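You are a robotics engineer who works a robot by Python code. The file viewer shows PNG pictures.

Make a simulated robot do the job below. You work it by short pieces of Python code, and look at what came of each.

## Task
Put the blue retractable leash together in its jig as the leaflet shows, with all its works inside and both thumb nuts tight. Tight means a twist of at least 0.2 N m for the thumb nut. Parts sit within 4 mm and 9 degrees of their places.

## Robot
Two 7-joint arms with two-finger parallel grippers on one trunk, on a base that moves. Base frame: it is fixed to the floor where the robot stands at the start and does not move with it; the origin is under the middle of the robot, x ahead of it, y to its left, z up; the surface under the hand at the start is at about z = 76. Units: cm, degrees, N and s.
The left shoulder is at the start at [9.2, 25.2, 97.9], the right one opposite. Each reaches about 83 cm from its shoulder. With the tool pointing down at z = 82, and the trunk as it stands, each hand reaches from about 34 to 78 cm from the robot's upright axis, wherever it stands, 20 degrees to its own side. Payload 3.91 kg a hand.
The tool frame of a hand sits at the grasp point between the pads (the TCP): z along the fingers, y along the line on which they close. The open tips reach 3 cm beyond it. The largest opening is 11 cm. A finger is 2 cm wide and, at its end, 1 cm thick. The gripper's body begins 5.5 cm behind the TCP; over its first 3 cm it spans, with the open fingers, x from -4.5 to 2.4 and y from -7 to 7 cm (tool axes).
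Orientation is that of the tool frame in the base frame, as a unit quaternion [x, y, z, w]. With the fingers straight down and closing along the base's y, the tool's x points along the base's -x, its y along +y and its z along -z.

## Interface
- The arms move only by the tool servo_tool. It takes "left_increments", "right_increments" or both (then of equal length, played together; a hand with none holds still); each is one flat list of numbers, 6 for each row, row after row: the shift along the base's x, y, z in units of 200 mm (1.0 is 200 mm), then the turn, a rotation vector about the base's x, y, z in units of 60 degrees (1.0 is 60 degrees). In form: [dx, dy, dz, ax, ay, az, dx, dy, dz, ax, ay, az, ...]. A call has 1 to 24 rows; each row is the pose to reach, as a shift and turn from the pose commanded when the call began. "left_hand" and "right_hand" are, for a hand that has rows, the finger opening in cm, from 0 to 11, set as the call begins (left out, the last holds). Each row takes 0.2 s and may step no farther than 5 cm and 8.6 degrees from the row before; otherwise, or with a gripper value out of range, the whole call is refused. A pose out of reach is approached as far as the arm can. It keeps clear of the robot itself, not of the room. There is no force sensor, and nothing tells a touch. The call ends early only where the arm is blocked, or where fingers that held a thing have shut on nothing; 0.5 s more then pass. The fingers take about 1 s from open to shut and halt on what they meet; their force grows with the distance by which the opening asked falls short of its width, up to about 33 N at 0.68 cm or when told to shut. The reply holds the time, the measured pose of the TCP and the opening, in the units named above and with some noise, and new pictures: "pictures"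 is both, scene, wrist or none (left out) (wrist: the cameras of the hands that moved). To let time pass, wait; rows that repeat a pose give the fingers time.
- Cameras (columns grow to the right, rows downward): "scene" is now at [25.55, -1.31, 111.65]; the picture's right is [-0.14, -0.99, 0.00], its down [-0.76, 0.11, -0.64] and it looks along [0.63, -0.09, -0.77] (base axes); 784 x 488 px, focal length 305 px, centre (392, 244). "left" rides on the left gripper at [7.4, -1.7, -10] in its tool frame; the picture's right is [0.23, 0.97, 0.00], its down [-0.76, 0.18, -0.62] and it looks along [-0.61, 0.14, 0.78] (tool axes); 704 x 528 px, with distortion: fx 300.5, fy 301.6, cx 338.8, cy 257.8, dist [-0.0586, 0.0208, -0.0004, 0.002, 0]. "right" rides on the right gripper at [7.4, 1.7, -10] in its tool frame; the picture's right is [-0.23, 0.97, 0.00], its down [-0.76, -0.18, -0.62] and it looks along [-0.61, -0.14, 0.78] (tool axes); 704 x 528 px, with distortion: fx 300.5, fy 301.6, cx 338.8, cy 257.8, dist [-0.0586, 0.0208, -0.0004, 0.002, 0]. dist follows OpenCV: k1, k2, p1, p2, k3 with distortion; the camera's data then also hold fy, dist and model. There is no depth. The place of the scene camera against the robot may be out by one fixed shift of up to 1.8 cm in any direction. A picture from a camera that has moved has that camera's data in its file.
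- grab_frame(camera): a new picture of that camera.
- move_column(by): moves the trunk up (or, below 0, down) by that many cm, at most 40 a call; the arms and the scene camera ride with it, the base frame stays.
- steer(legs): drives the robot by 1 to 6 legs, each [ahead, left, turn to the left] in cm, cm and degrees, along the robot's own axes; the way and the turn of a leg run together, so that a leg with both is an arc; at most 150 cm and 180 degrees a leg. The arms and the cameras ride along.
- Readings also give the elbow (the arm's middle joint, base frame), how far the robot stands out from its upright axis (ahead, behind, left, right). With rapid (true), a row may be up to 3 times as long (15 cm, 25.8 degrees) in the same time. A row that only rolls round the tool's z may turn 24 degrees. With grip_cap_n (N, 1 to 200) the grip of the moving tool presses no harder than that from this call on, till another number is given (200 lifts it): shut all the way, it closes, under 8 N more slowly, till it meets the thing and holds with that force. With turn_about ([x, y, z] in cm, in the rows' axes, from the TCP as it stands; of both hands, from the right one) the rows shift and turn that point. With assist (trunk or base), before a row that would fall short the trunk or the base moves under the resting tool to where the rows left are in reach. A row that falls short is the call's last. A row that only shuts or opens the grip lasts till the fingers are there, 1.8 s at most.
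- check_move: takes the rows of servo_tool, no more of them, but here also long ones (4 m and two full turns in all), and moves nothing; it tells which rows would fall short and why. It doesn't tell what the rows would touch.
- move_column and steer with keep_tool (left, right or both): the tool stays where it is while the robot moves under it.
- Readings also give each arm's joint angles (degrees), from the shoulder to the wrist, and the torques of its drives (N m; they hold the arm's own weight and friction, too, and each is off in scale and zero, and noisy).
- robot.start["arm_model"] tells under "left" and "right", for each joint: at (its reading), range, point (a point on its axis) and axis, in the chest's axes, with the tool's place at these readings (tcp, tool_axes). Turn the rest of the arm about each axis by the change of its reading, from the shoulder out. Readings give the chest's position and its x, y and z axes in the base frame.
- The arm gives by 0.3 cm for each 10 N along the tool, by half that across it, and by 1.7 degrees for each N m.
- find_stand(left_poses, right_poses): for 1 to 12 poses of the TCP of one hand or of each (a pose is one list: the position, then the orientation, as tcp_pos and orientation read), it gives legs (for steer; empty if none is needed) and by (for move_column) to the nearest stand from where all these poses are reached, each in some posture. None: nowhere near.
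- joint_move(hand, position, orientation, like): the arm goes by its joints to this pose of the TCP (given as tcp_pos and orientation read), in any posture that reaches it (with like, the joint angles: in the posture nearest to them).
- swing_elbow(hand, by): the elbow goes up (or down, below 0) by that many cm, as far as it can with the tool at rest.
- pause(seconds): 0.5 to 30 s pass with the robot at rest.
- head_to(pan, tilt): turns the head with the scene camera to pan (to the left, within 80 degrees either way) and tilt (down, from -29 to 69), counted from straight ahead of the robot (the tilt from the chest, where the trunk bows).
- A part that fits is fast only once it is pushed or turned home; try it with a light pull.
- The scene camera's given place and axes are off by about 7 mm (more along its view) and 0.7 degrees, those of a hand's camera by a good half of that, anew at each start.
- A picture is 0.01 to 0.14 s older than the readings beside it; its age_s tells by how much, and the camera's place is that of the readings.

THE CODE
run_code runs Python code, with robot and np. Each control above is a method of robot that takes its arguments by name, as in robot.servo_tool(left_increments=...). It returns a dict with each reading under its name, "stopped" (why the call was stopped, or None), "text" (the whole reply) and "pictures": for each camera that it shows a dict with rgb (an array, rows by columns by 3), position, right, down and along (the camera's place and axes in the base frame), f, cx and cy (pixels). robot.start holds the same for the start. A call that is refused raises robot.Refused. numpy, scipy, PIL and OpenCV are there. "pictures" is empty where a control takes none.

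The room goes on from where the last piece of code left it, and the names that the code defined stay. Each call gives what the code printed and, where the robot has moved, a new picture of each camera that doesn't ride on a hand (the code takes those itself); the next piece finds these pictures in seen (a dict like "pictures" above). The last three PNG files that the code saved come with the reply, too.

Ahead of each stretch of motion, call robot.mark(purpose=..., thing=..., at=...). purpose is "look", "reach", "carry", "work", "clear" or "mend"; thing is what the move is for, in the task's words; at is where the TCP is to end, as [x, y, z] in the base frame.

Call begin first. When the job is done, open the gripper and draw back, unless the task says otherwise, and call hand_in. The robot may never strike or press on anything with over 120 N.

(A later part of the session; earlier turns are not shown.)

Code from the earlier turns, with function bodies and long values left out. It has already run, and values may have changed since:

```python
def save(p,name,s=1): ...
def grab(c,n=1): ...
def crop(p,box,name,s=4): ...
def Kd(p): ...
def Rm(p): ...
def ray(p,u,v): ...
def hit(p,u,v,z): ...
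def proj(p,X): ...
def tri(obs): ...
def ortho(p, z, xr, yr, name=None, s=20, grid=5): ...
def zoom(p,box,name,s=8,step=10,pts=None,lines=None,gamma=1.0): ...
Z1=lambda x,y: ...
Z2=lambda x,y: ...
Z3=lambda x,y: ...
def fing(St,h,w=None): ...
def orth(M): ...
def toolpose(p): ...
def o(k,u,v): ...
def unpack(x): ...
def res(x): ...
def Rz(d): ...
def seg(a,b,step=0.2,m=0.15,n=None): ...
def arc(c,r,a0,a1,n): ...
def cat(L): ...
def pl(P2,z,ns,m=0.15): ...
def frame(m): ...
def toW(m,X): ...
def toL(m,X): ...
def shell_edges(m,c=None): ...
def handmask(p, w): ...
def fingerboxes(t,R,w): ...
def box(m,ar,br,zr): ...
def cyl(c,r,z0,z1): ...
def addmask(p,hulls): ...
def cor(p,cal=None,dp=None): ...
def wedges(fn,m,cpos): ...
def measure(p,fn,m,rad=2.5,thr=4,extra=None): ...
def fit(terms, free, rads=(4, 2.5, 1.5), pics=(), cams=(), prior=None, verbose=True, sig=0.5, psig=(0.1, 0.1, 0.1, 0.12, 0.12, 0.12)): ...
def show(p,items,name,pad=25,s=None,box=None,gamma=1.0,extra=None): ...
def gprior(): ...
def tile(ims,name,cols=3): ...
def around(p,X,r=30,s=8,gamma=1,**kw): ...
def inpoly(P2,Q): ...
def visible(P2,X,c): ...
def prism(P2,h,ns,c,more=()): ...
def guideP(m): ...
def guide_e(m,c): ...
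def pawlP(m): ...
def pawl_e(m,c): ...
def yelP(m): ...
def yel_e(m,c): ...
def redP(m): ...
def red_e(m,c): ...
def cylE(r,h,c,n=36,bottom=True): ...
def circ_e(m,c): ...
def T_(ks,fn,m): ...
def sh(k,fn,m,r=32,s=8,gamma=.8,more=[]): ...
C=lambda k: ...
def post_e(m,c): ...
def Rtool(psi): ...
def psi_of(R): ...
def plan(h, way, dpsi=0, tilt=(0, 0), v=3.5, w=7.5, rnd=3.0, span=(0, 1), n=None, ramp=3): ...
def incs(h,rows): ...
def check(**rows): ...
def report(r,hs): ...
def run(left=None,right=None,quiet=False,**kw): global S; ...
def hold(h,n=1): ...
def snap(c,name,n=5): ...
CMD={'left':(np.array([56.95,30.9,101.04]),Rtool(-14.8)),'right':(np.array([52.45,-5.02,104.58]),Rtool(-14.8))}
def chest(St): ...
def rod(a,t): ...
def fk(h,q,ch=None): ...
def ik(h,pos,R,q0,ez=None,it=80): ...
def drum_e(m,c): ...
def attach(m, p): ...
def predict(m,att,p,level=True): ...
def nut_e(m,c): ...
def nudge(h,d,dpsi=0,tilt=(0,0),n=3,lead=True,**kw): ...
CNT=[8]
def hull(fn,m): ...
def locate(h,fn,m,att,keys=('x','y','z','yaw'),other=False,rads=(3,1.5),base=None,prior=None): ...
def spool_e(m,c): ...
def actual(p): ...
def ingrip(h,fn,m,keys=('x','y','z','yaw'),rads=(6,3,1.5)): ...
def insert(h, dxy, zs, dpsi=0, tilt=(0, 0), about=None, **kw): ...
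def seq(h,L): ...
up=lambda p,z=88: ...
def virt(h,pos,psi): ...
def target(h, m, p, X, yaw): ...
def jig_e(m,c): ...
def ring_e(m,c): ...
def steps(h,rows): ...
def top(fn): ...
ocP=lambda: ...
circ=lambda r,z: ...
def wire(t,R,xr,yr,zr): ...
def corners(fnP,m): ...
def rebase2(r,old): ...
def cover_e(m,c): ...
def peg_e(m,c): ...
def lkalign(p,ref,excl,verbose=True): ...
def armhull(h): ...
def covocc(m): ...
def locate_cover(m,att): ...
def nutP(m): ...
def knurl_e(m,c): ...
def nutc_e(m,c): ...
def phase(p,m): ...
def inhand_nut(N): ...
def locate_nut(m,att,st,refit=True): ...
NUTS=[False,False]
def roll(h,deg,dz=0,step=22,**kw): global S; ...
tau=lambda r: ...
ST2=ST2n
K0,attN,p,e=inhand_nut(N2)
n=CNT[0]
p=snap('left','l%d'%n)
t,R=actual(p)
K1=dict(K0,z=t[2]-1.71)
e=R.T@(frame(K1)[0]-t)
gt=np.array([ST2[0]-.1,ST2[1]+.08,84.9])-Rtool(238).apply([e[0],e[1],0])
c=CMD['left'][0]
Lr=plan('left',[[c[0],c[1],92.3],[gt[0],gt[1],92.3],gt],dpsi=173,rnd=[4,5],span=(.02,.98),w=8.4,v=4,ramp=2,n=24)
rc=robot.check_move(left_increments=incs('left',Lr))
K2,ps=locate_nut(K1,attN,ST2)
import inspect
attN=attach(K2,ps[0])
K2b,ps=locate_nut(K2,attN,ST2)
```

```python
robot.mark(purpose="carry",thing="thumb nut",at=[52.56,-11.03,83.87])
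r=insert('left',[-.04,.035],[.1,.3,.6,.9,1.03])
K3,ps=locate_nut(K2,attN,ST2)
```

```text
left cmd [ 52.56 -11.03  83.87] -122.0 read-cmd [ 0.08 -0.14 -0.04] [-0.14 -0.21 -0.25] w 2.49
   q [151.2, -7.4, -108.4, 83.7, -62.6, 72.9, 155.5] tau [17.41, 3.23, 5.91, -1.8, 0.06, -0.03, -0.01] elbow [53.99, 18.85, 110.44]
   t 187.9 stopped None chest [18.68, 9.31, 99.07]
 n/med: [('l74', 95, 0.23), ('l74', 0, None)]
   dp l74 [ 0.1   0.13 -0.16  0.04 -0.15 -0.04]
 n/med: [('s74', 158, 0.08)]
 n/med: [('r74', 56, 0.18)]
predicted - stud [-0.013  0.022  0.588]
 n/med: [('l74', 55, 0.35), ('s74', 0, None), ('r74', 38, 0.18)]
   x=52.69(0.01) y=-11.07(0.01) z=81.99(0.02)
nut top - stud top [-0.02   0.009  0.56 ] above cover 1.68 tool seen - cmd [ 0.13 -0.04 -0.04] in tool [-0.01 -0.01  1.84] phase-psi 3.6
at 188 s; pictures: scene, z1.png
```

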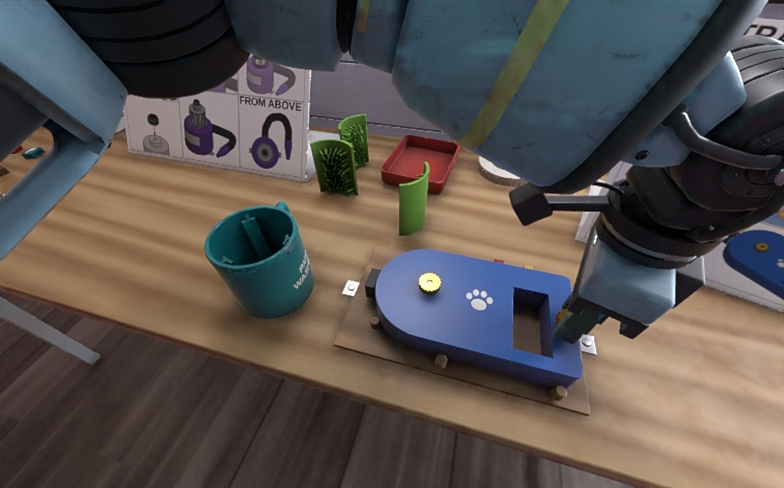

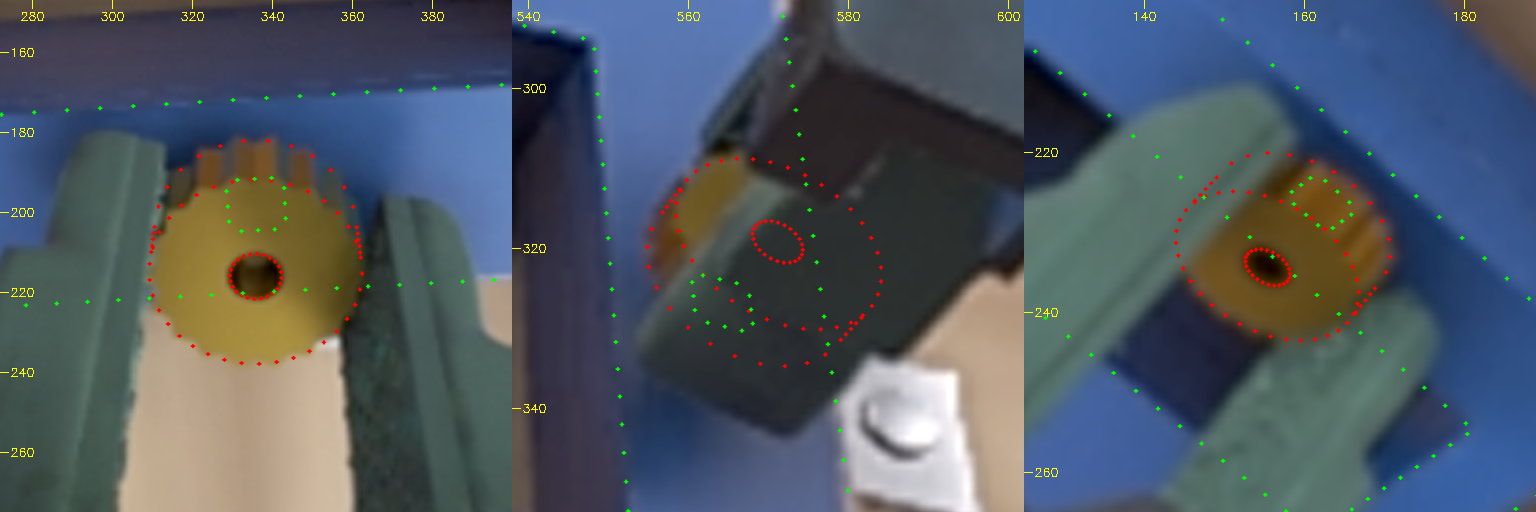

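```python
robot.mark(purpose="work",thing="thumb nut",at=[52.6,-11.0,83.5])
r=roll('left',-314,-.1,step=23)
K4,ps=locate_nut(K3,attN,ST2)
```

```text
left cmd [ 52.56 -11.03  83.77] -76.0 read-cmd [ 0.06 -0.06 -0.13] [-0.05 -0.25 -0.35] w 2.48
   q [133.1, -4.8, -88.7, 83.8, -84.0, 91.4, -153.0] tau [16.75, -0.16, 6.95, -0.09, 0.04, 0.09, -0.07] elbow [56.8, 19.31, 101.73]
   t 191.3 stopped None chest [18.62, 9.44, 99.35]
 n/med: [('l75', 91, 0.21), ('l75', 0, None)]
   dp l75 [ 0.18  0.07 -0.04 -0.01  0.01  0.11]
 n/med: [('s75', 120, 0.08)]
 n/med: [('r75', 59, 0.19)]
predicted - stud [0.005 0.03  0.529]
 n/med: [('l75', 53, 0.28), ('s75', 3, 0.37), ('r75', 41, 0.13)]
   x=52.72(0.01) y=-11.07(0.01) z=81.93(0.02)
nut top - stud top [0.009 0.017 0.498] above cover 1.62 tool seen - cmd [ 0.16 -0.03 -0.  ] in tool [-0.01 -0.01  1.84] phase-psi 2.8
at 191 s; pictures: scene, z1.png
```

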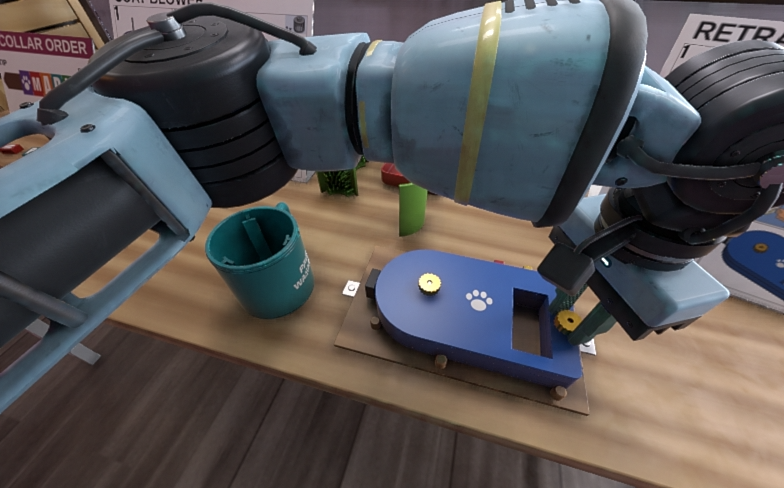

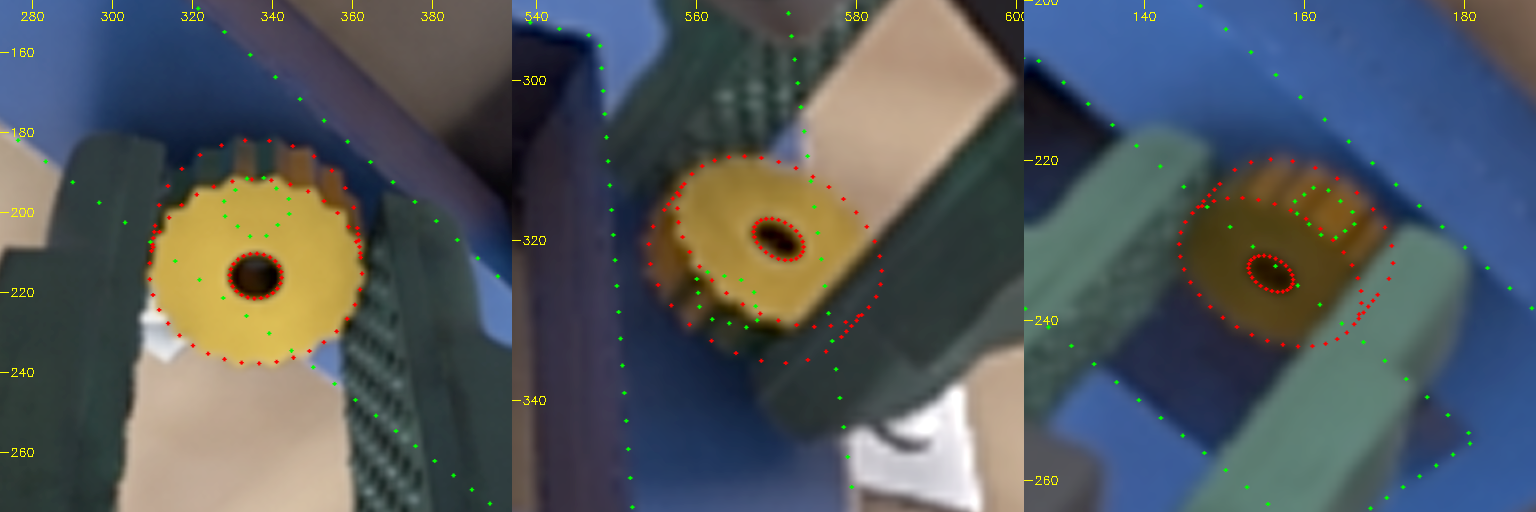

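```python
r=roll('left',314,.08,step=23,pre=1,left_hand=3.5)
assert r['stopped'] is None
K5,ps=locate_nut(K4,attN,ST2)
```

```text
left cmd [ 52.56 -11.03  83.85] -122.0 read-cmd [ 0.04 -0.06 -0.19] [-0.1  -0.06 -0.35] w 3.44
   q [150.7, -7.4, -108.3, 83.8, -63.0, 73.1, 155.8] tau [17.2, 3.92, 6.49, -2.81, -0.17, -0.06, -0.07] elbow [54.0, 18.71, 110.4]
   t 195.2 stopped None chest [18.62, 9.43, 99.37]
 n/med: [('l76', 94, 0.23), ('l76', 0, None)]
   dp l76 [ 0.15  0.16 -0.02  0.03 -0.14  0.15]
 n/med: [('s76', 156, 0.08)]
 n/med: [('r76', 50, 0.12)]
predicted - stud [-0.026  0.019  0.529]
 n/med: [('l76', 82, 0.32), ('s76', 0, None), ('r76', 51, 0.16)]
   x=52.70(0.01) y=-11.08(0.01) z=81.90(0.02)
nut top - stud top [-0.012  0.005  0.475] above cover 1.59 tool seen - cmd [ 0.12 -0.05 -0.08] in tool [0.   0.01 1.86] phase-psi 8.8
at 195 s; pictures: scene, z1.png
```

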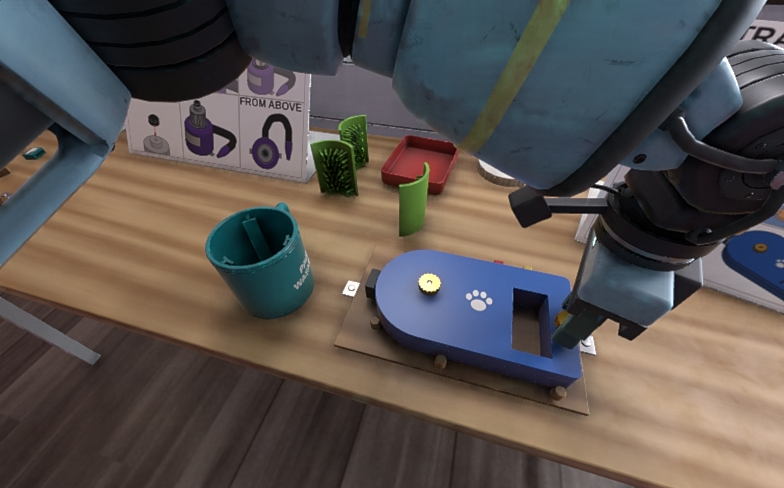

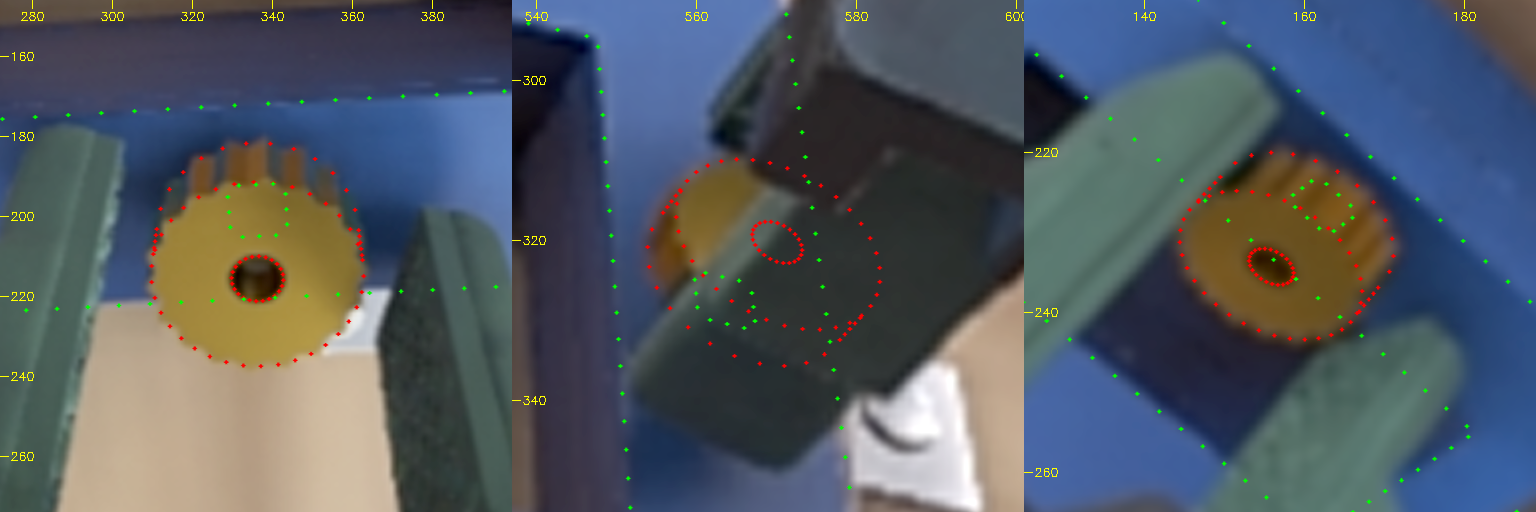

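```python
r=roll('left',-314,-.1,step=23,pre=1,left_hand=0)
assert r['stopped'] is None and tau(r)>-.2
r=roll('left',314,.0,step=23,pre=1,left_hand=3.5)
assert r['stopped'] is None
r=roll('left',-314,-.1,step=23,pre=1,left_hand=0)
K6,ps=locate_nut(K5,attN,ST2)
```

```text
left cmd [ 52.56 -11.03  83.75] -76.0 read-cmd [ 0.12 -0.03 -0.05] [-0.07 -0.09 -0.35] w 2.46
   q [133.2, -4.8, -88.9, 83.7, -83.9, 91.3, -152.9] tau [17.2, -0.15, 7.06, -0.07, -0.11, 0.13, -0.06] elbow [56.77, 19.44, 101.7]
   t 199.0 stopped None chest [18.63, 9.44, 99.3]
left cmd [ 52.56 -11.03  83.75] -122.0 read-cmd [ 0.08 -0.06 -0.06] [-0.04 -0.16 -0.1 ] w 3.46
   q [150.1, -7.2, -107.5, 83.9, -64.0, 73.6, 156.3] tau [18.22, 2.69, 6.58, -2.82, -0.17, -0.05, -0.02] elbow [54.33, 18.73, 110.34]
   t 202.8 stopped None chest [18.63, 9.43, 99.3]
left cmd [ 52.56 -11.03  83.65] -76.0 read-cmd [ 0.06 -0.14 -0.05] [-0.12 -0.34 -0.35] w 2.49
   q [132.8, -4.8, -88.6, 83.9, -84.5, 91.4, -152.9] tau [18.5, 1.04, 7.27, 0.47, 0.14, 0.38, -0.04] elbow [56.92, 19.37, 101.59]
   t 206.7 stopped None chest [18.64, 9.41, 99.32]
 n/med: [('l77', 93, 0.18), ('l77', 0, None)]
   dp l77 [ 0.24  0.03 -0.1   0.01 -0.04  0.05]
 n/med: [('s77', 121, 0.07)]
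 n/med: [('r77', 56, 0.27)]
predicted - stud [ 0.02  -0.031  0.337]
 n/med: [('l77', 55, 0.31), ('s77', 3, 0.14), ('r77', 42, 0.19)]
   x=52.71(0.01) y=-11.06(0.01) z=81.76(0.02)
nut top - stud top [0.002 0.027 0.329] above cover 1.45 tool seen - cmd [ 0.17 -0.09 -0.07] in tool [ 0.07 -0.01  1.82] phase-psi 14.8
at 207 s; pictures: scene, z1.png
```

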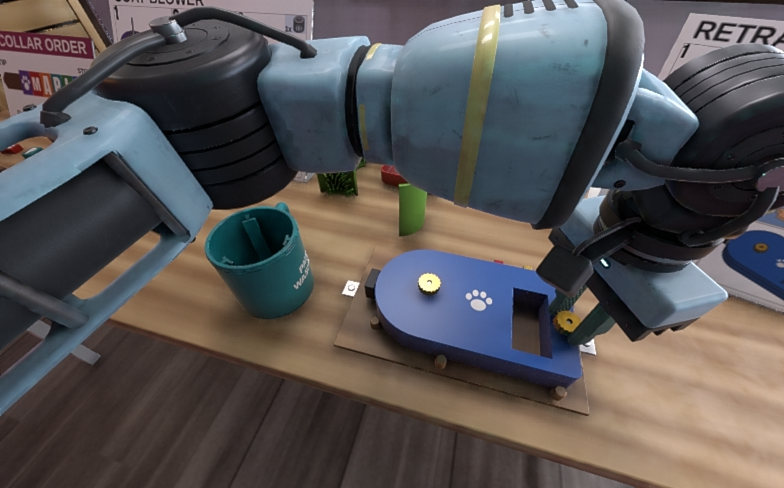

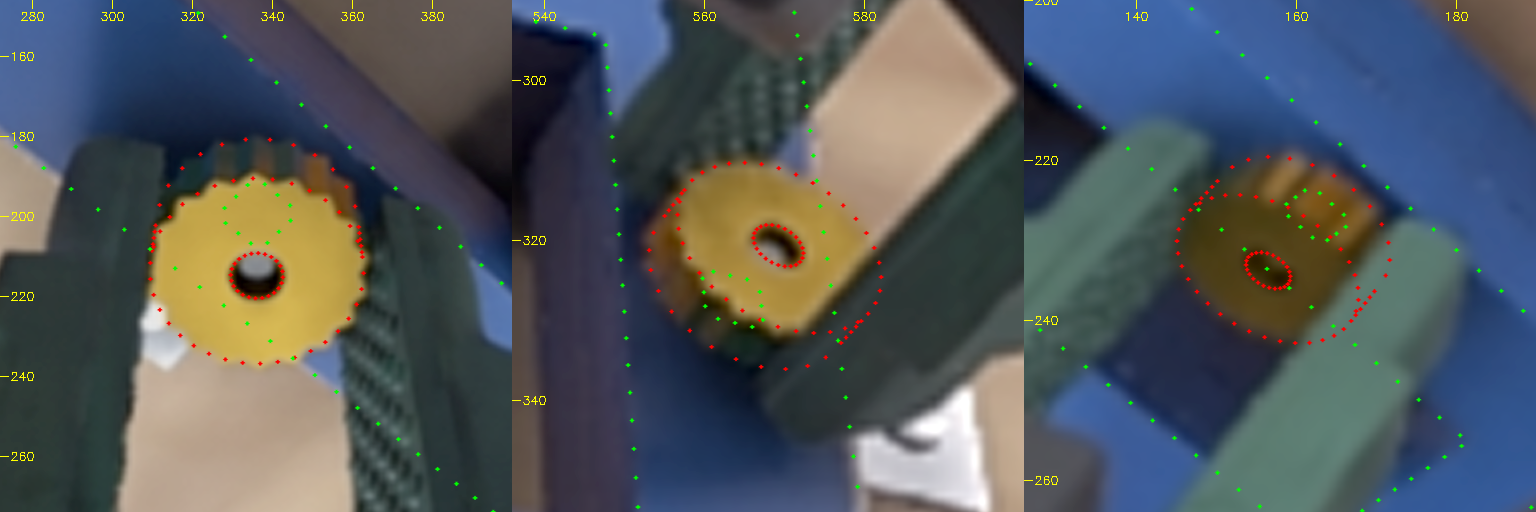

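```python
r=roll('left',314,-.03,step=23,pre=1,left_hand=3.5)
assert r['stopped'] is None
K7,ps=locate_nut(K6,attN,ST2)
r=roll('left',-314,-.09,step=23,pre=1,left_hand=0)
K8,ps=locate_nut(K7,attN,ST2)
```

```text
left cmd [ 52.56 -11.03  83.62] -122.0 read-cmd [ 0.08 -0.05 -0.25] [-0.19 -0.37 -0.1 ] w 3.44
   q [149.1, -7.0, -106.8, 84.0, -65.2, 74.2, 156.9] tau [18.13, 2.89, 6.55, -2.33, -0.03, -0.03, -0.05] elbow [54.5, 18.88, 109.67]
   t 210.5 stopped None chest [18.64, 9.43, 99.32]
 n/med: [('l78', 91, 0.18), ('l78', 0, None)]
   dp l78 [ 0.05 -0.06 -0.01 -0.08 -0.12 -0.03]
 n/med: [('s78', 153, 0.09)]
 n/med: [('r78', 44, 0.14)]
predicted - stud [-0.006 -0.004  0.239]
 n/med: [('l78', 81, 0.25), ('s78', 0, None), ('r78', 55, 0.15)]
   x=52.70(0.01) y=-11.08(0.01) z=81.73(0.02)
nut top - stud top [-0.007  0.004  0.301] above cover 1.42 tool seen - cmd [ 0.13 -0.07 -0.14] in tool [ 0.01 -0.01  1.75] phase-psi 0.4
left cmd [ 52.56 -11.03  83.53] -76.0 read-cmd [ 0.03 -0.01 -0.07] [-0.23 -0.11 -0.44] w 2.43
   q [132.1, -4.7, -88.3, 83.9, -85.1, 91.7, -152.9] tau [18.13, 0.15, 8.07, 0.05, -0.04, 0.03, -0.06] elbow [56.71, 19.38, 101.42]
   t 214.3 stopped None chest [18.66, 9.43, 99.31]
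 n/med: [('l79', 90, 0.19), ('l79', 0, None)]
   dp l79 [ 0.14  0.04  0.   -0.01 -0.    0.03]
 n/med: [('s79', 119, 0.07)]
 n/med: [('r79', 56, 0.22)]
predicted - stud [0.005 0.026 0.173]
 n/med: [('l79', 52, 0.29), ('s79', 3, 0.25), ('r79', 42, 0.24)]
   x=52.71(0.01) y=-11.06(0.01) z=81.68(0.02)
nut top - stud top [-0.     0.027  0.251] above cover 1.37 tool seen - cmd [ 0.16 -0.03 -0.12] in tool [ 0.01 -0.01  1.73] phase-psi 1.2
at 214 s; pictures: scene, z1.png
```

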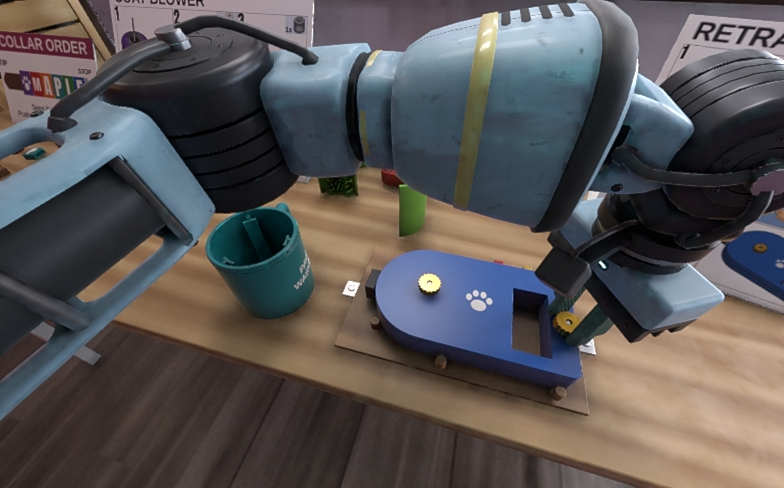

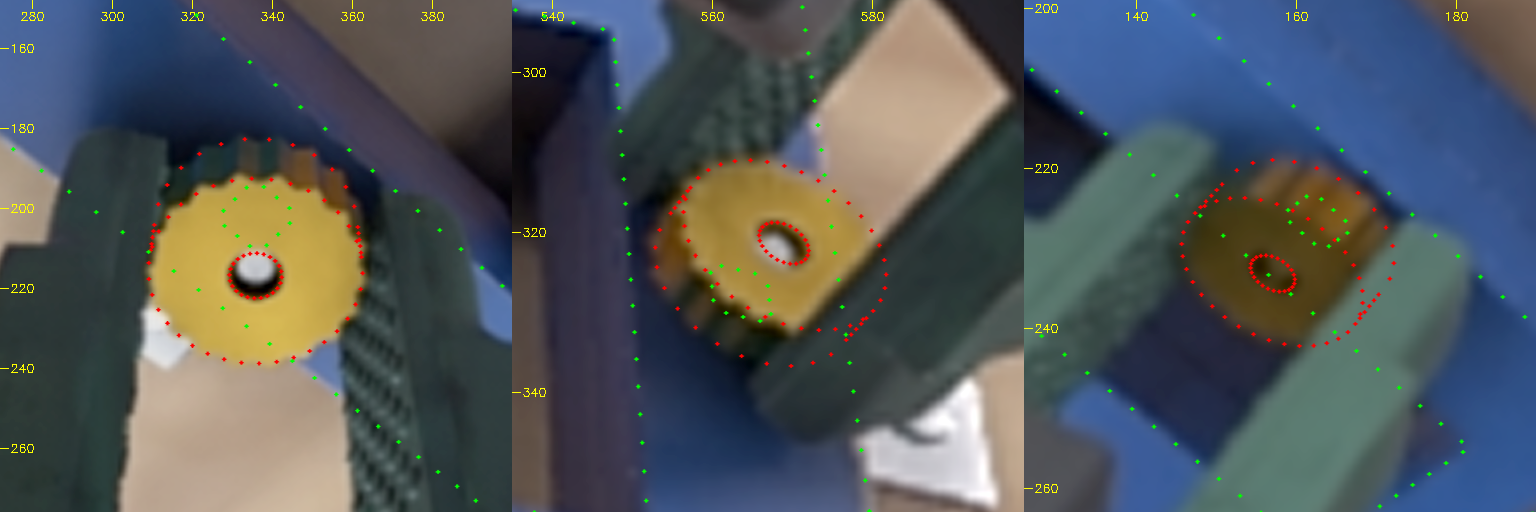

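```python
r=roll('left',314,.0,step=23,pre=1,left_hand=3.5)
assert r['stopped'] is None
K9,ps=locate_nut(K8,attN,ST2)
r=roll('left',-160,-.04,step=23,pre=1,left_hand=0)
K10,ps=locate_nut(K9,attN,ST2)
```

```text
left cmd [ 52.56 -11.03  83.53] -122.0 read-cmd [-0.02 -0.   -0.08] [-0.14 -0.21  0.  ] w 3.54
   q [148.9, -6.9, -106.7, 84.0, -65.4, 74.2, 156.9] tau [17.41, 3.66, 6.85, -2.25, -0.04, 0.01, -0.09] elbow [54.74, 19.02, 109.59]
   t 218.2 stopped None chest [18.62, 9.29, 99.14]
 n/med: [('l80', 91, 0.2), ('l80', 0, None)]
   dp l80 [ 0.13  0.   -0.04 -0.04 -0.13  0.14]
 n/med: [('s80', 150, 0.08)]
 n/med: [('r80', 42, 0.19)]
predicted - stud [-0.048  0.029  0.146]
 n/med: [('l80', 82, 0.53), ('s80', 0, None), ('r80', 56, 0.2)]
   x=52.70(0.01) y=-11.07(0.01) z=81.65(0.02)
nut top - stud top [-0.011  0.013  0.223] above cover 1.34 tool seen - cmd [ 0.09 -0.04 -0.14] in tool [0.01 0.03 1.73] phase-psi 7.3
left cmd [ 52.56 -11.03  83.49] 78.0 read-cmd [ 0.06 -0.05 -0.12] [ 0.18  0.14 -0.09] w 2.5
   q [137.5, -5.1, -94.2, 83.5, -78.7, 86.4, 0.4] tau [18.29, -0.4, 8.62, -1.01, -0.02, -0.56, -0.07] elbow [56.59, 19.44, 103.92]
   t 220.6 stopped None chest [18.64, 9.32, 99.1]
 n/med: [('l81', 53, 0.17), ('l81', 0, None)]
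   dp l81 [ 0.05 -0.08 -0.06 -0.01 -0.12  0.13]
 n/med: [('s81', 155, 0.08)]
 n/med: [('r81', 36, 0.21)]
predicted - stud [-0.034  0.002  0.132]
 n/med: [('l81', 53, 0.45), ('s81', 0, None), ('r81', 13, 0.18)]
   x=52.68(0.01) y=-11.06(0.06) z=81.62(0.10)
nut top - stud top [-0.028  0.022  0.193] above cover 1.31 tool seen - cmd [ 0.11 -0.05 -0.12] in tool [-0.01 -0.01  1.75] phase-psi 6.8
at 221 s; pictures: scene, z1.png
```

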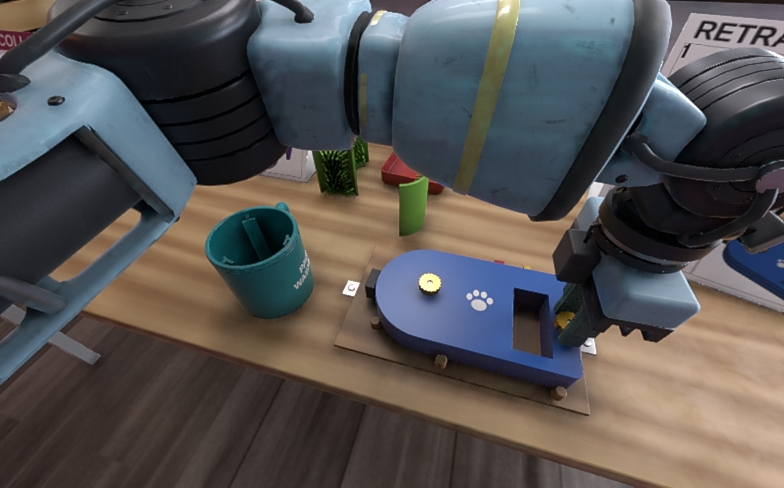

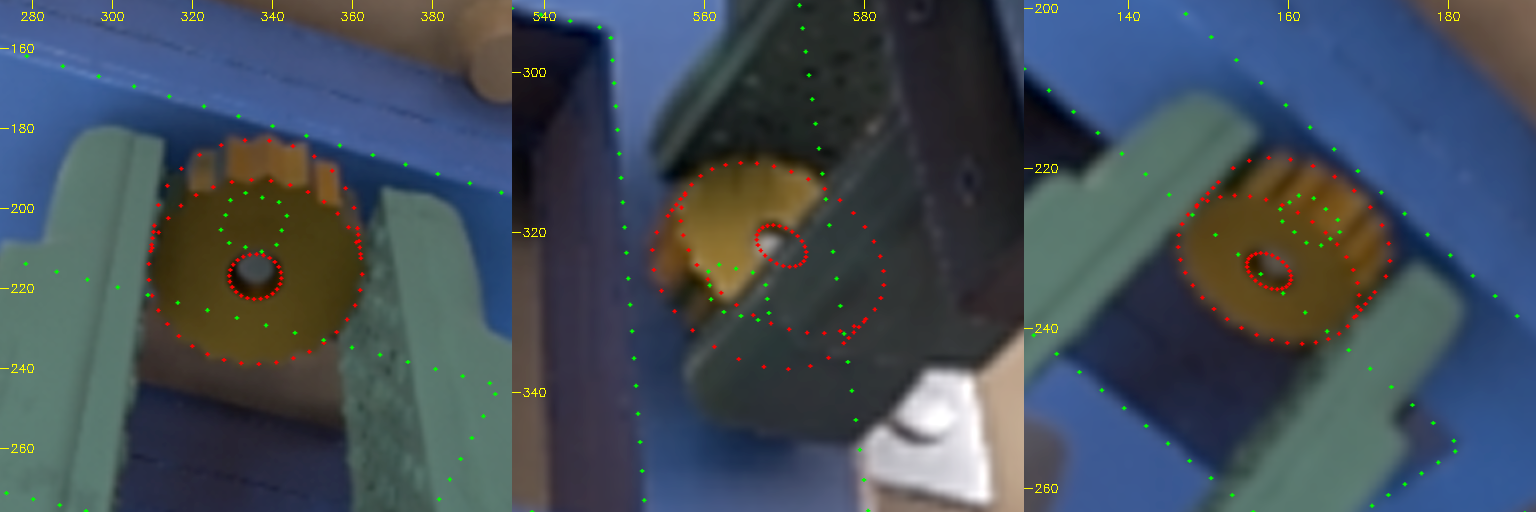

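```python
r=roll('left',-50,-.01,step=18)
K11,ps=locate_nut(K10,attN,ST2)
```

```text
left cmd [ 52.56 -11.03  83.48] 28.0 read-cmd [ 0.08 -0.18 -0.06] [0.28 0.31 0.02] w 2.47
   q [135.8, -5.1, -92.2, 83.3, -80.5, 88.4, -49.3] tau [18.74, 1.45, 8.04, -0.7, -0.17, -0.07, -0.08] elbow [56.61, 19.19, 102.96]
   t 221.5 stopped None chest [18.76, 9.39, 99.12]
 n/med: [('l82', 73, 0.17), ('l82', 0, None)]
   dp l82 [ 0.01 -0.03 -0.07  0.08  0.05  0.13]
 n/med: [('s82', 126, 0.07)]
 n/med: [('r82', 57, 0.2)]
predicted - stud [-0.098 -0.064  0.141]
 n/med: [('l82', 52, 0.43), ('s82', 0, None), ('r82', 11, 0.28)]
   x=52.71(0.04) y=-11.10(0.04) z=81.67(0.09)
nut top - stud top [ 0.    -0.015  0.238] above cover 1.36 tool seen - cmd [ 0.06 -0.12 -0.1 ] in tool [-0.1  -0.01  1.71] phase-psi 16.0
at 222 s; pictures: scene, z1.png
```

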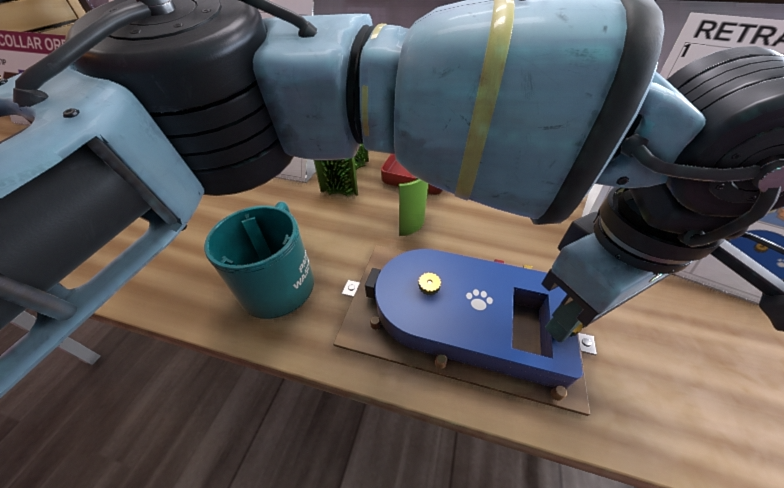

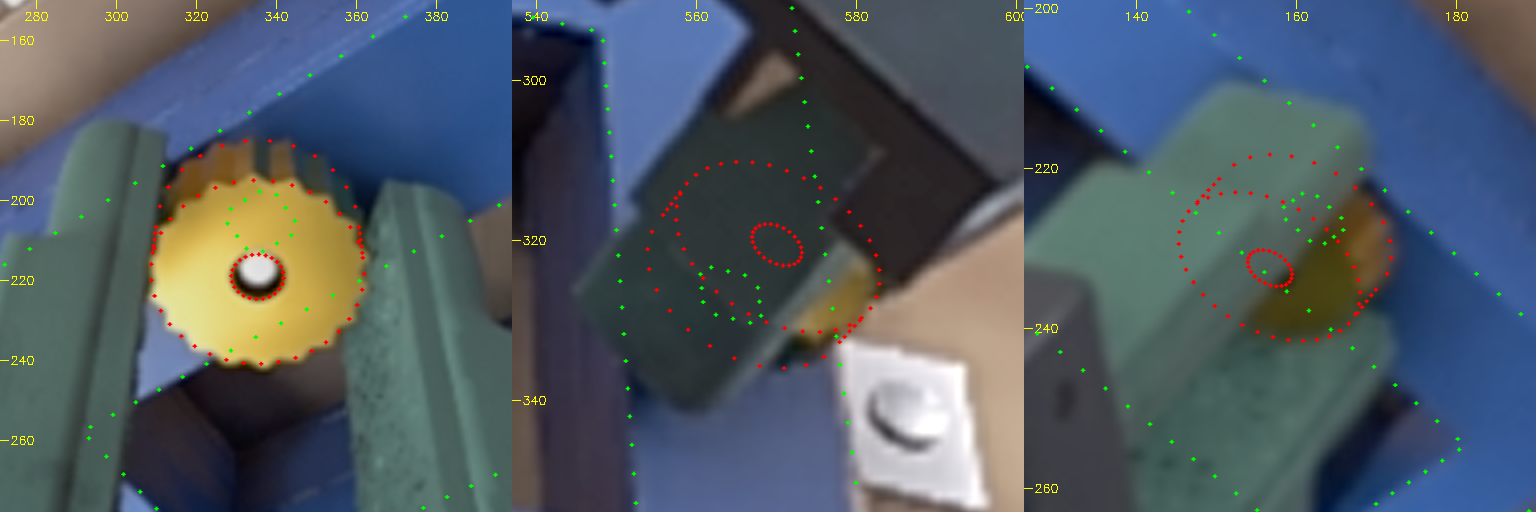

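```python
r=roll('left',-46,0,step=23)
K12,ps=locate_nut(K11,attN,ST2)
```

```text
left cmd [ 52.56 -11.03  83.48] -18.0 read-cmd [ 0.06 -0.08 -0.03] [ 0.34 -0.05 -0.05] w 2.47
   q [133.9, -5.0, -90.0, 83.6, -83.0, 90.5, -94.8] tau [18.24, 0.53, 7.95, -0.24, -0.12, -0.17, -0.14] elbow [56.66, 19.26, 101.87]
   t 222.3 stopped None chest [18.78, 9.39, 99.12]
 n/med: [('l83', 96, 0.16), ('l83', 0, None)]
   dp l83 [ 0.09  0.   -0.13  0.04 -0.12  0.2 ]
 n/med: [('s83', 134, 0.08)]
 n/med: [('r83', 60, 0.18)]
predicted - stud [-0.083  0.065  0.092]
 n/med: [('l83', 52, 0.24), ('s83', 14, 0.21), ('r83', 3, 0.56)]
   x=52.68(0.03) y=-11.04(0.01) z=81.62(0.06)
nut top - stud top [-0.026  0.045  0.192] above cover 1.31 tool seen - cmd [ 0.07  0.   -0.15] in tool [-0.05 -0.01  1.71] phase-psi 10.0
at 222 s; pictures: scene, z1.png
```

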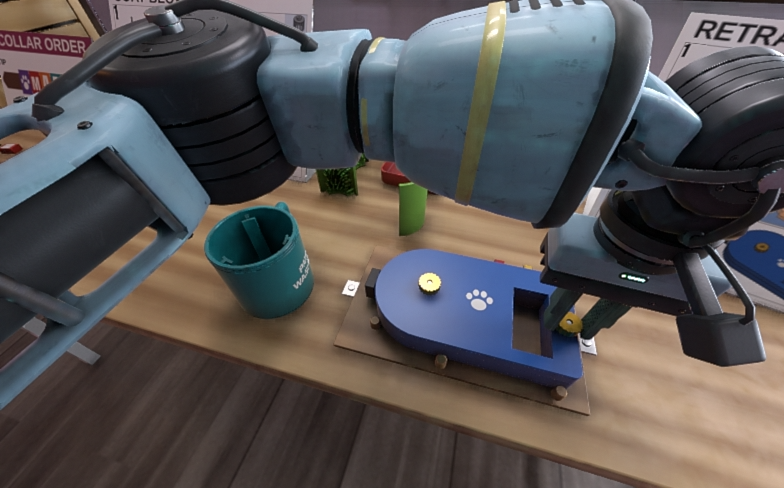

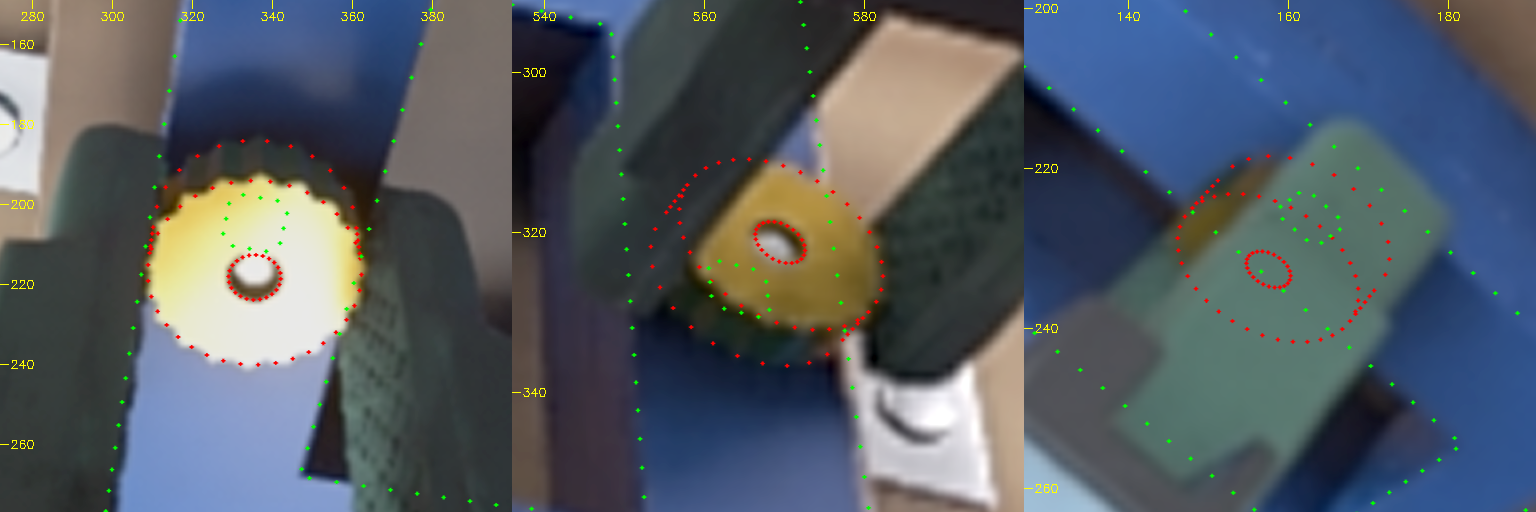

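```python
r=roll('left',-30,0,step=23)
K13,ps=locate_nut(K12,attN,ST2)
```

```text
left cmd [ 52.56 -11.03  83.48] -48.0 read-cmd [ 0.09 -0.08 -0.02] [ 0.21 -0.09 -0.51] w 2.47
   q [133.4, -5.0, -89.7, 83.6, -83.5, 90.8, -125.1] tau [18.07, -0.66, 8.23, -0.23, -0.21, -0.31, -0.09] elbow [56.61, 19.3, 101.79]
   t 223.2 stopped None chest [18.55, 9.34, 99.31]
 n/med: [('l84', 103, 0.19), ('l84', 0, None)]
   dp l84 [ 0.06  0.04  0.01 -0.02 -0.06  0.19]
 n/med: [('s84', 119, 0.07)]
 n/med: [('r84', 65, 0.23)]
predicted - stud [-0.051  0.036  0.127]
 n/med: [('l84', 52, 0.16), ('s84', 0, None), ('r84', 12, 0.15)]
   x=52.67(0.02) y=-11.06(0.02) z=81.64(0.04)
nut top - stud top [-0.037  0.02   0.21 ] above cover 1.33 tool seen - cmd [ 0.1  -0.03 -0.11] in tool [-0.01 -0.01  1.73] phase-psi 0.1
at 223 s; pictures: scene, z1.png
```

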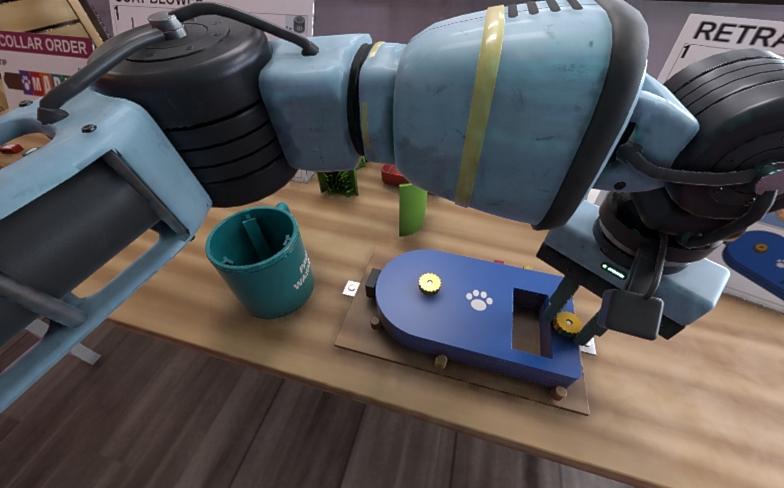

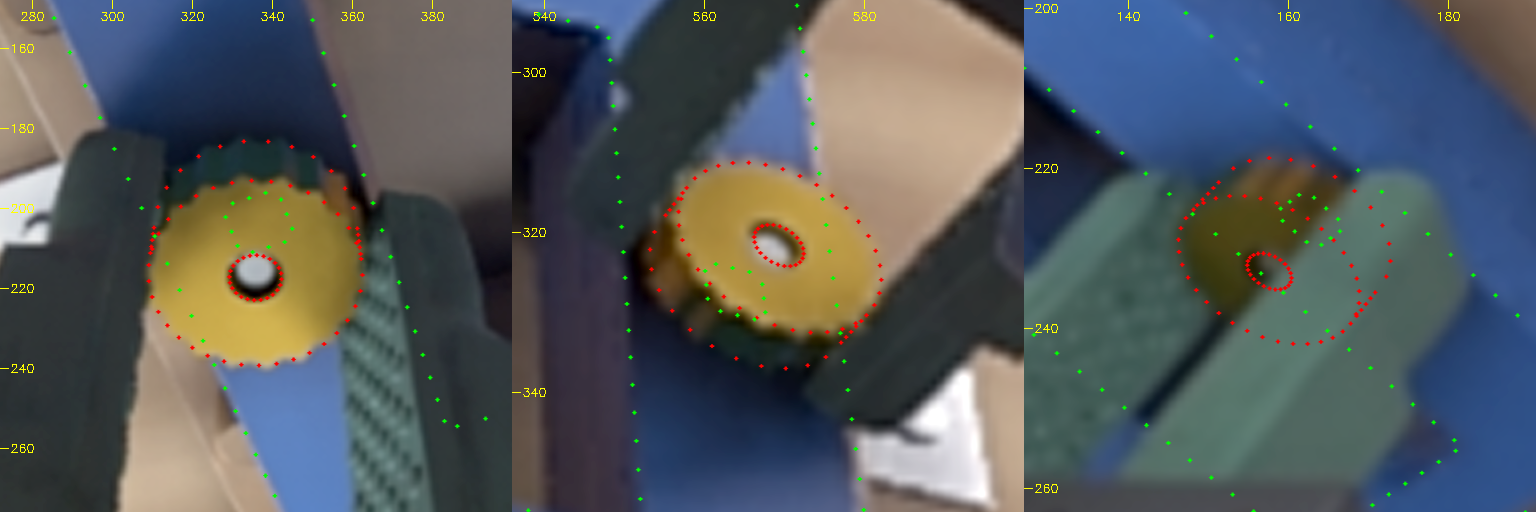

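```python
print('world phase before',phase(ps[0],K13))
r=roll('left',-16,0,step=23)
K14,ps=locate_nut(K13,attN,ST2)
print('world phase after',phase(ps[0],K14))
```

```text
world phase before (18, -8.3)
left cmd [ 52.56 -11.03  83.48] -64.0 read-cmd [ 0.11 -0.11 -0.03] [ 0.19 -0.12  0.25] w 2.48
   q [132.8, -4.9, -89.1, 83.7, -84.2, 91.3, -140.4] tau [17.96, 0.26, 7.82, 0.04, -0.07, 0.02, -0.34] elbow [56.86, 19.11, 101.56]
   t 223.7 stopped None chest [18.55, 9.32, 99.31]
 n/med: [('l85', 94, 0.25), ('l85', 0, None)]
   dp l85 [ 0.11 -0.01 -0.05 -0.03 -0.07  0.13]
 n/med: [('s85', 114, 0.07)]
 n/med: [('r85', 56, 0.22)]
predicted - stud [ 0.005 -0.001  0.109]
 n/med: [('l85', 53, 0.5), ('s85', 0, None), ('r85', 32, 0.27)]
   x=52.70(0.02) y=-11.07(0.01) z=81.64(0.03)
nut top - stud top [-0.011  0.011  0.206] above cover 1.32 tool seen - cmd [ 0.16 -0.07 -0.13] in tool [ 0.02 -0.02  1.71] phase-psi 15.3
world phase after (18, -8.5)
at 224 s; pictures: scene, z1.png
```

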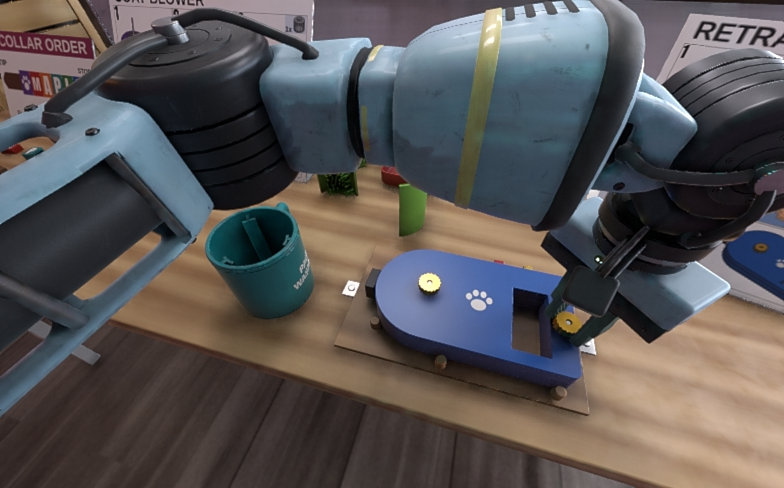

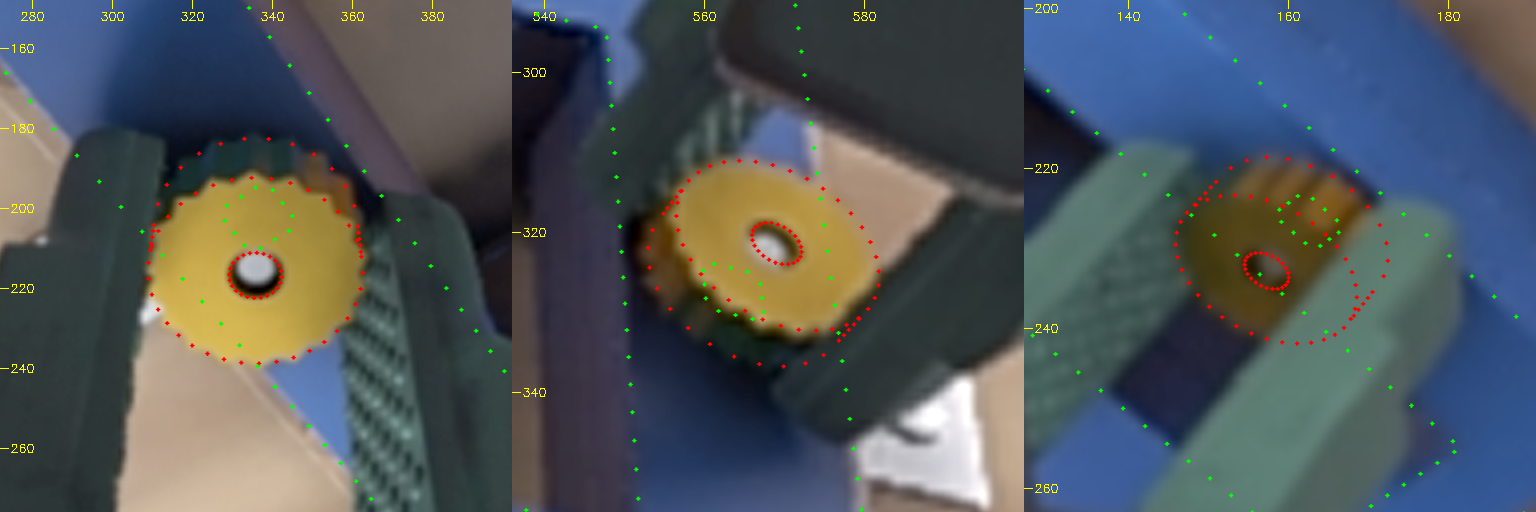

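```python
NUTS[1]=True
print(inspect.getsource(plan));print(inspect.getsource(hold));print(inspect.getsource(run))
p0=CMD['left'][0]
rowsC=hold('left',2)+plan('left',[[p0[0],p0[1],93],[55,12,100]])
for p,R in rowsC: print(p.round(2),round(psi_of(R),1))
print(robot.check_move(left_increments=incs('left',rowsC))['text'][:600])
```

```text
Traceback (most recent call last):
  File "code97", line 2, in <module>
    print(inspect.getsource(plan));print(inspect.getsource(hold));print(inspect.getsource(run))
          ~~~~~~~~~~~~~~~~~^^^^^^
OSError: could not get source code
at 224 s; pictures: none, as the robot has not moved
```

```python
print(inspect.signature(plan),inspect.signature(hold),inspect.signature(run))
p0=CMD['left'][0]
rowsC=hold('left',1)+plan('left',[[p0[0],p0[1],93],[55,12,100]])
for p,R in rowsC: print(p.round(2),round(psi_of(R),1))
print(robot.check_move(left_increments=incs('left',rowsC))['text'][:600])
```

```text
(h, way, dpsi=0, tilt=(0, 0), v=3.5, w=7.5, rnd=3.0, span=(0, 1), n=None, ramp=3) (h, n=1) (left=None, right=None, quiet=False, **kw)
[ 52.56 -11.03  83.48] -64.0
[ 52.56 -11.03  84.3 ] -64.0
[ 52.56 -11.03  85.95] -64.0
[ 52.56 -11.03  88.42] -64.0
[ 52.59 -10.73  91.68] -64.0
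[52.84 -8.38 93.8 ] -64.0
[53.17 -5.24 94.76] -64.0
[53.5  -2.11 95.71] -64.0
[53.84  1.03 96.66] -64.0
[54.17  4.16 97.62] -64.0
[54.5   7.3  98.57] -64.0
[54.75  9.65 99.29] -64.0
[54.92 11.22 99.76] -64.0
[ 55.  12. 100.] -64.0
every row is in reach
at 224 s; pictures: scene
```

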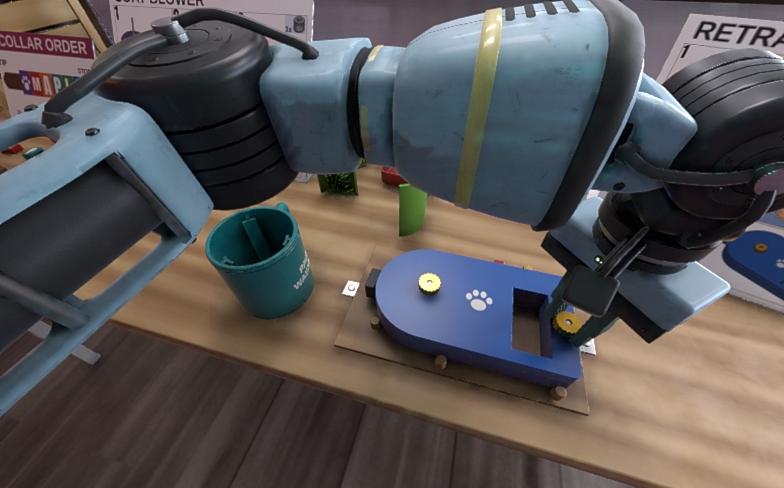

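```python
robot.mark(purpose="clear",thing="thumb nut",at=[55,12,100])
r=run(left=hold('left',1)+rowsC,left_hand=6)
pf=[snap('scene','sF'),snap('left','lF'),snap('right','rF')]
save(pf[1],'f_left',1.5);save(pf[2],'f_right',1.5)
from PIL import Image
Image.fromarray(np.asarray(pf[0]['rgb']).astype(np.uint8)).crop((310,210,630,440)).resize((1280,920),Image.LANCZOS).save('f_scene.png')
```

```text
left cmd [ 55.  12. 100.] -64.0 read-cmd [-0.05 -0.03 -0.14] [ 0.13 -0.22 -0.42] w 5.95
   q [147.0, 32.1, -75.5, 111.2, -64.1, 106.4, -144.6] tau [15.76, -1.51, 6.29, -2.33, -0.05, 0.13, -0.01] elbow [57.14, 40.55, 108.96]
   t 227.6 stopped None chest [18.65, 9.41, 99.34]
at 228 s; pictures: scene, f_left.png, f_right.png, f_scene.png
```

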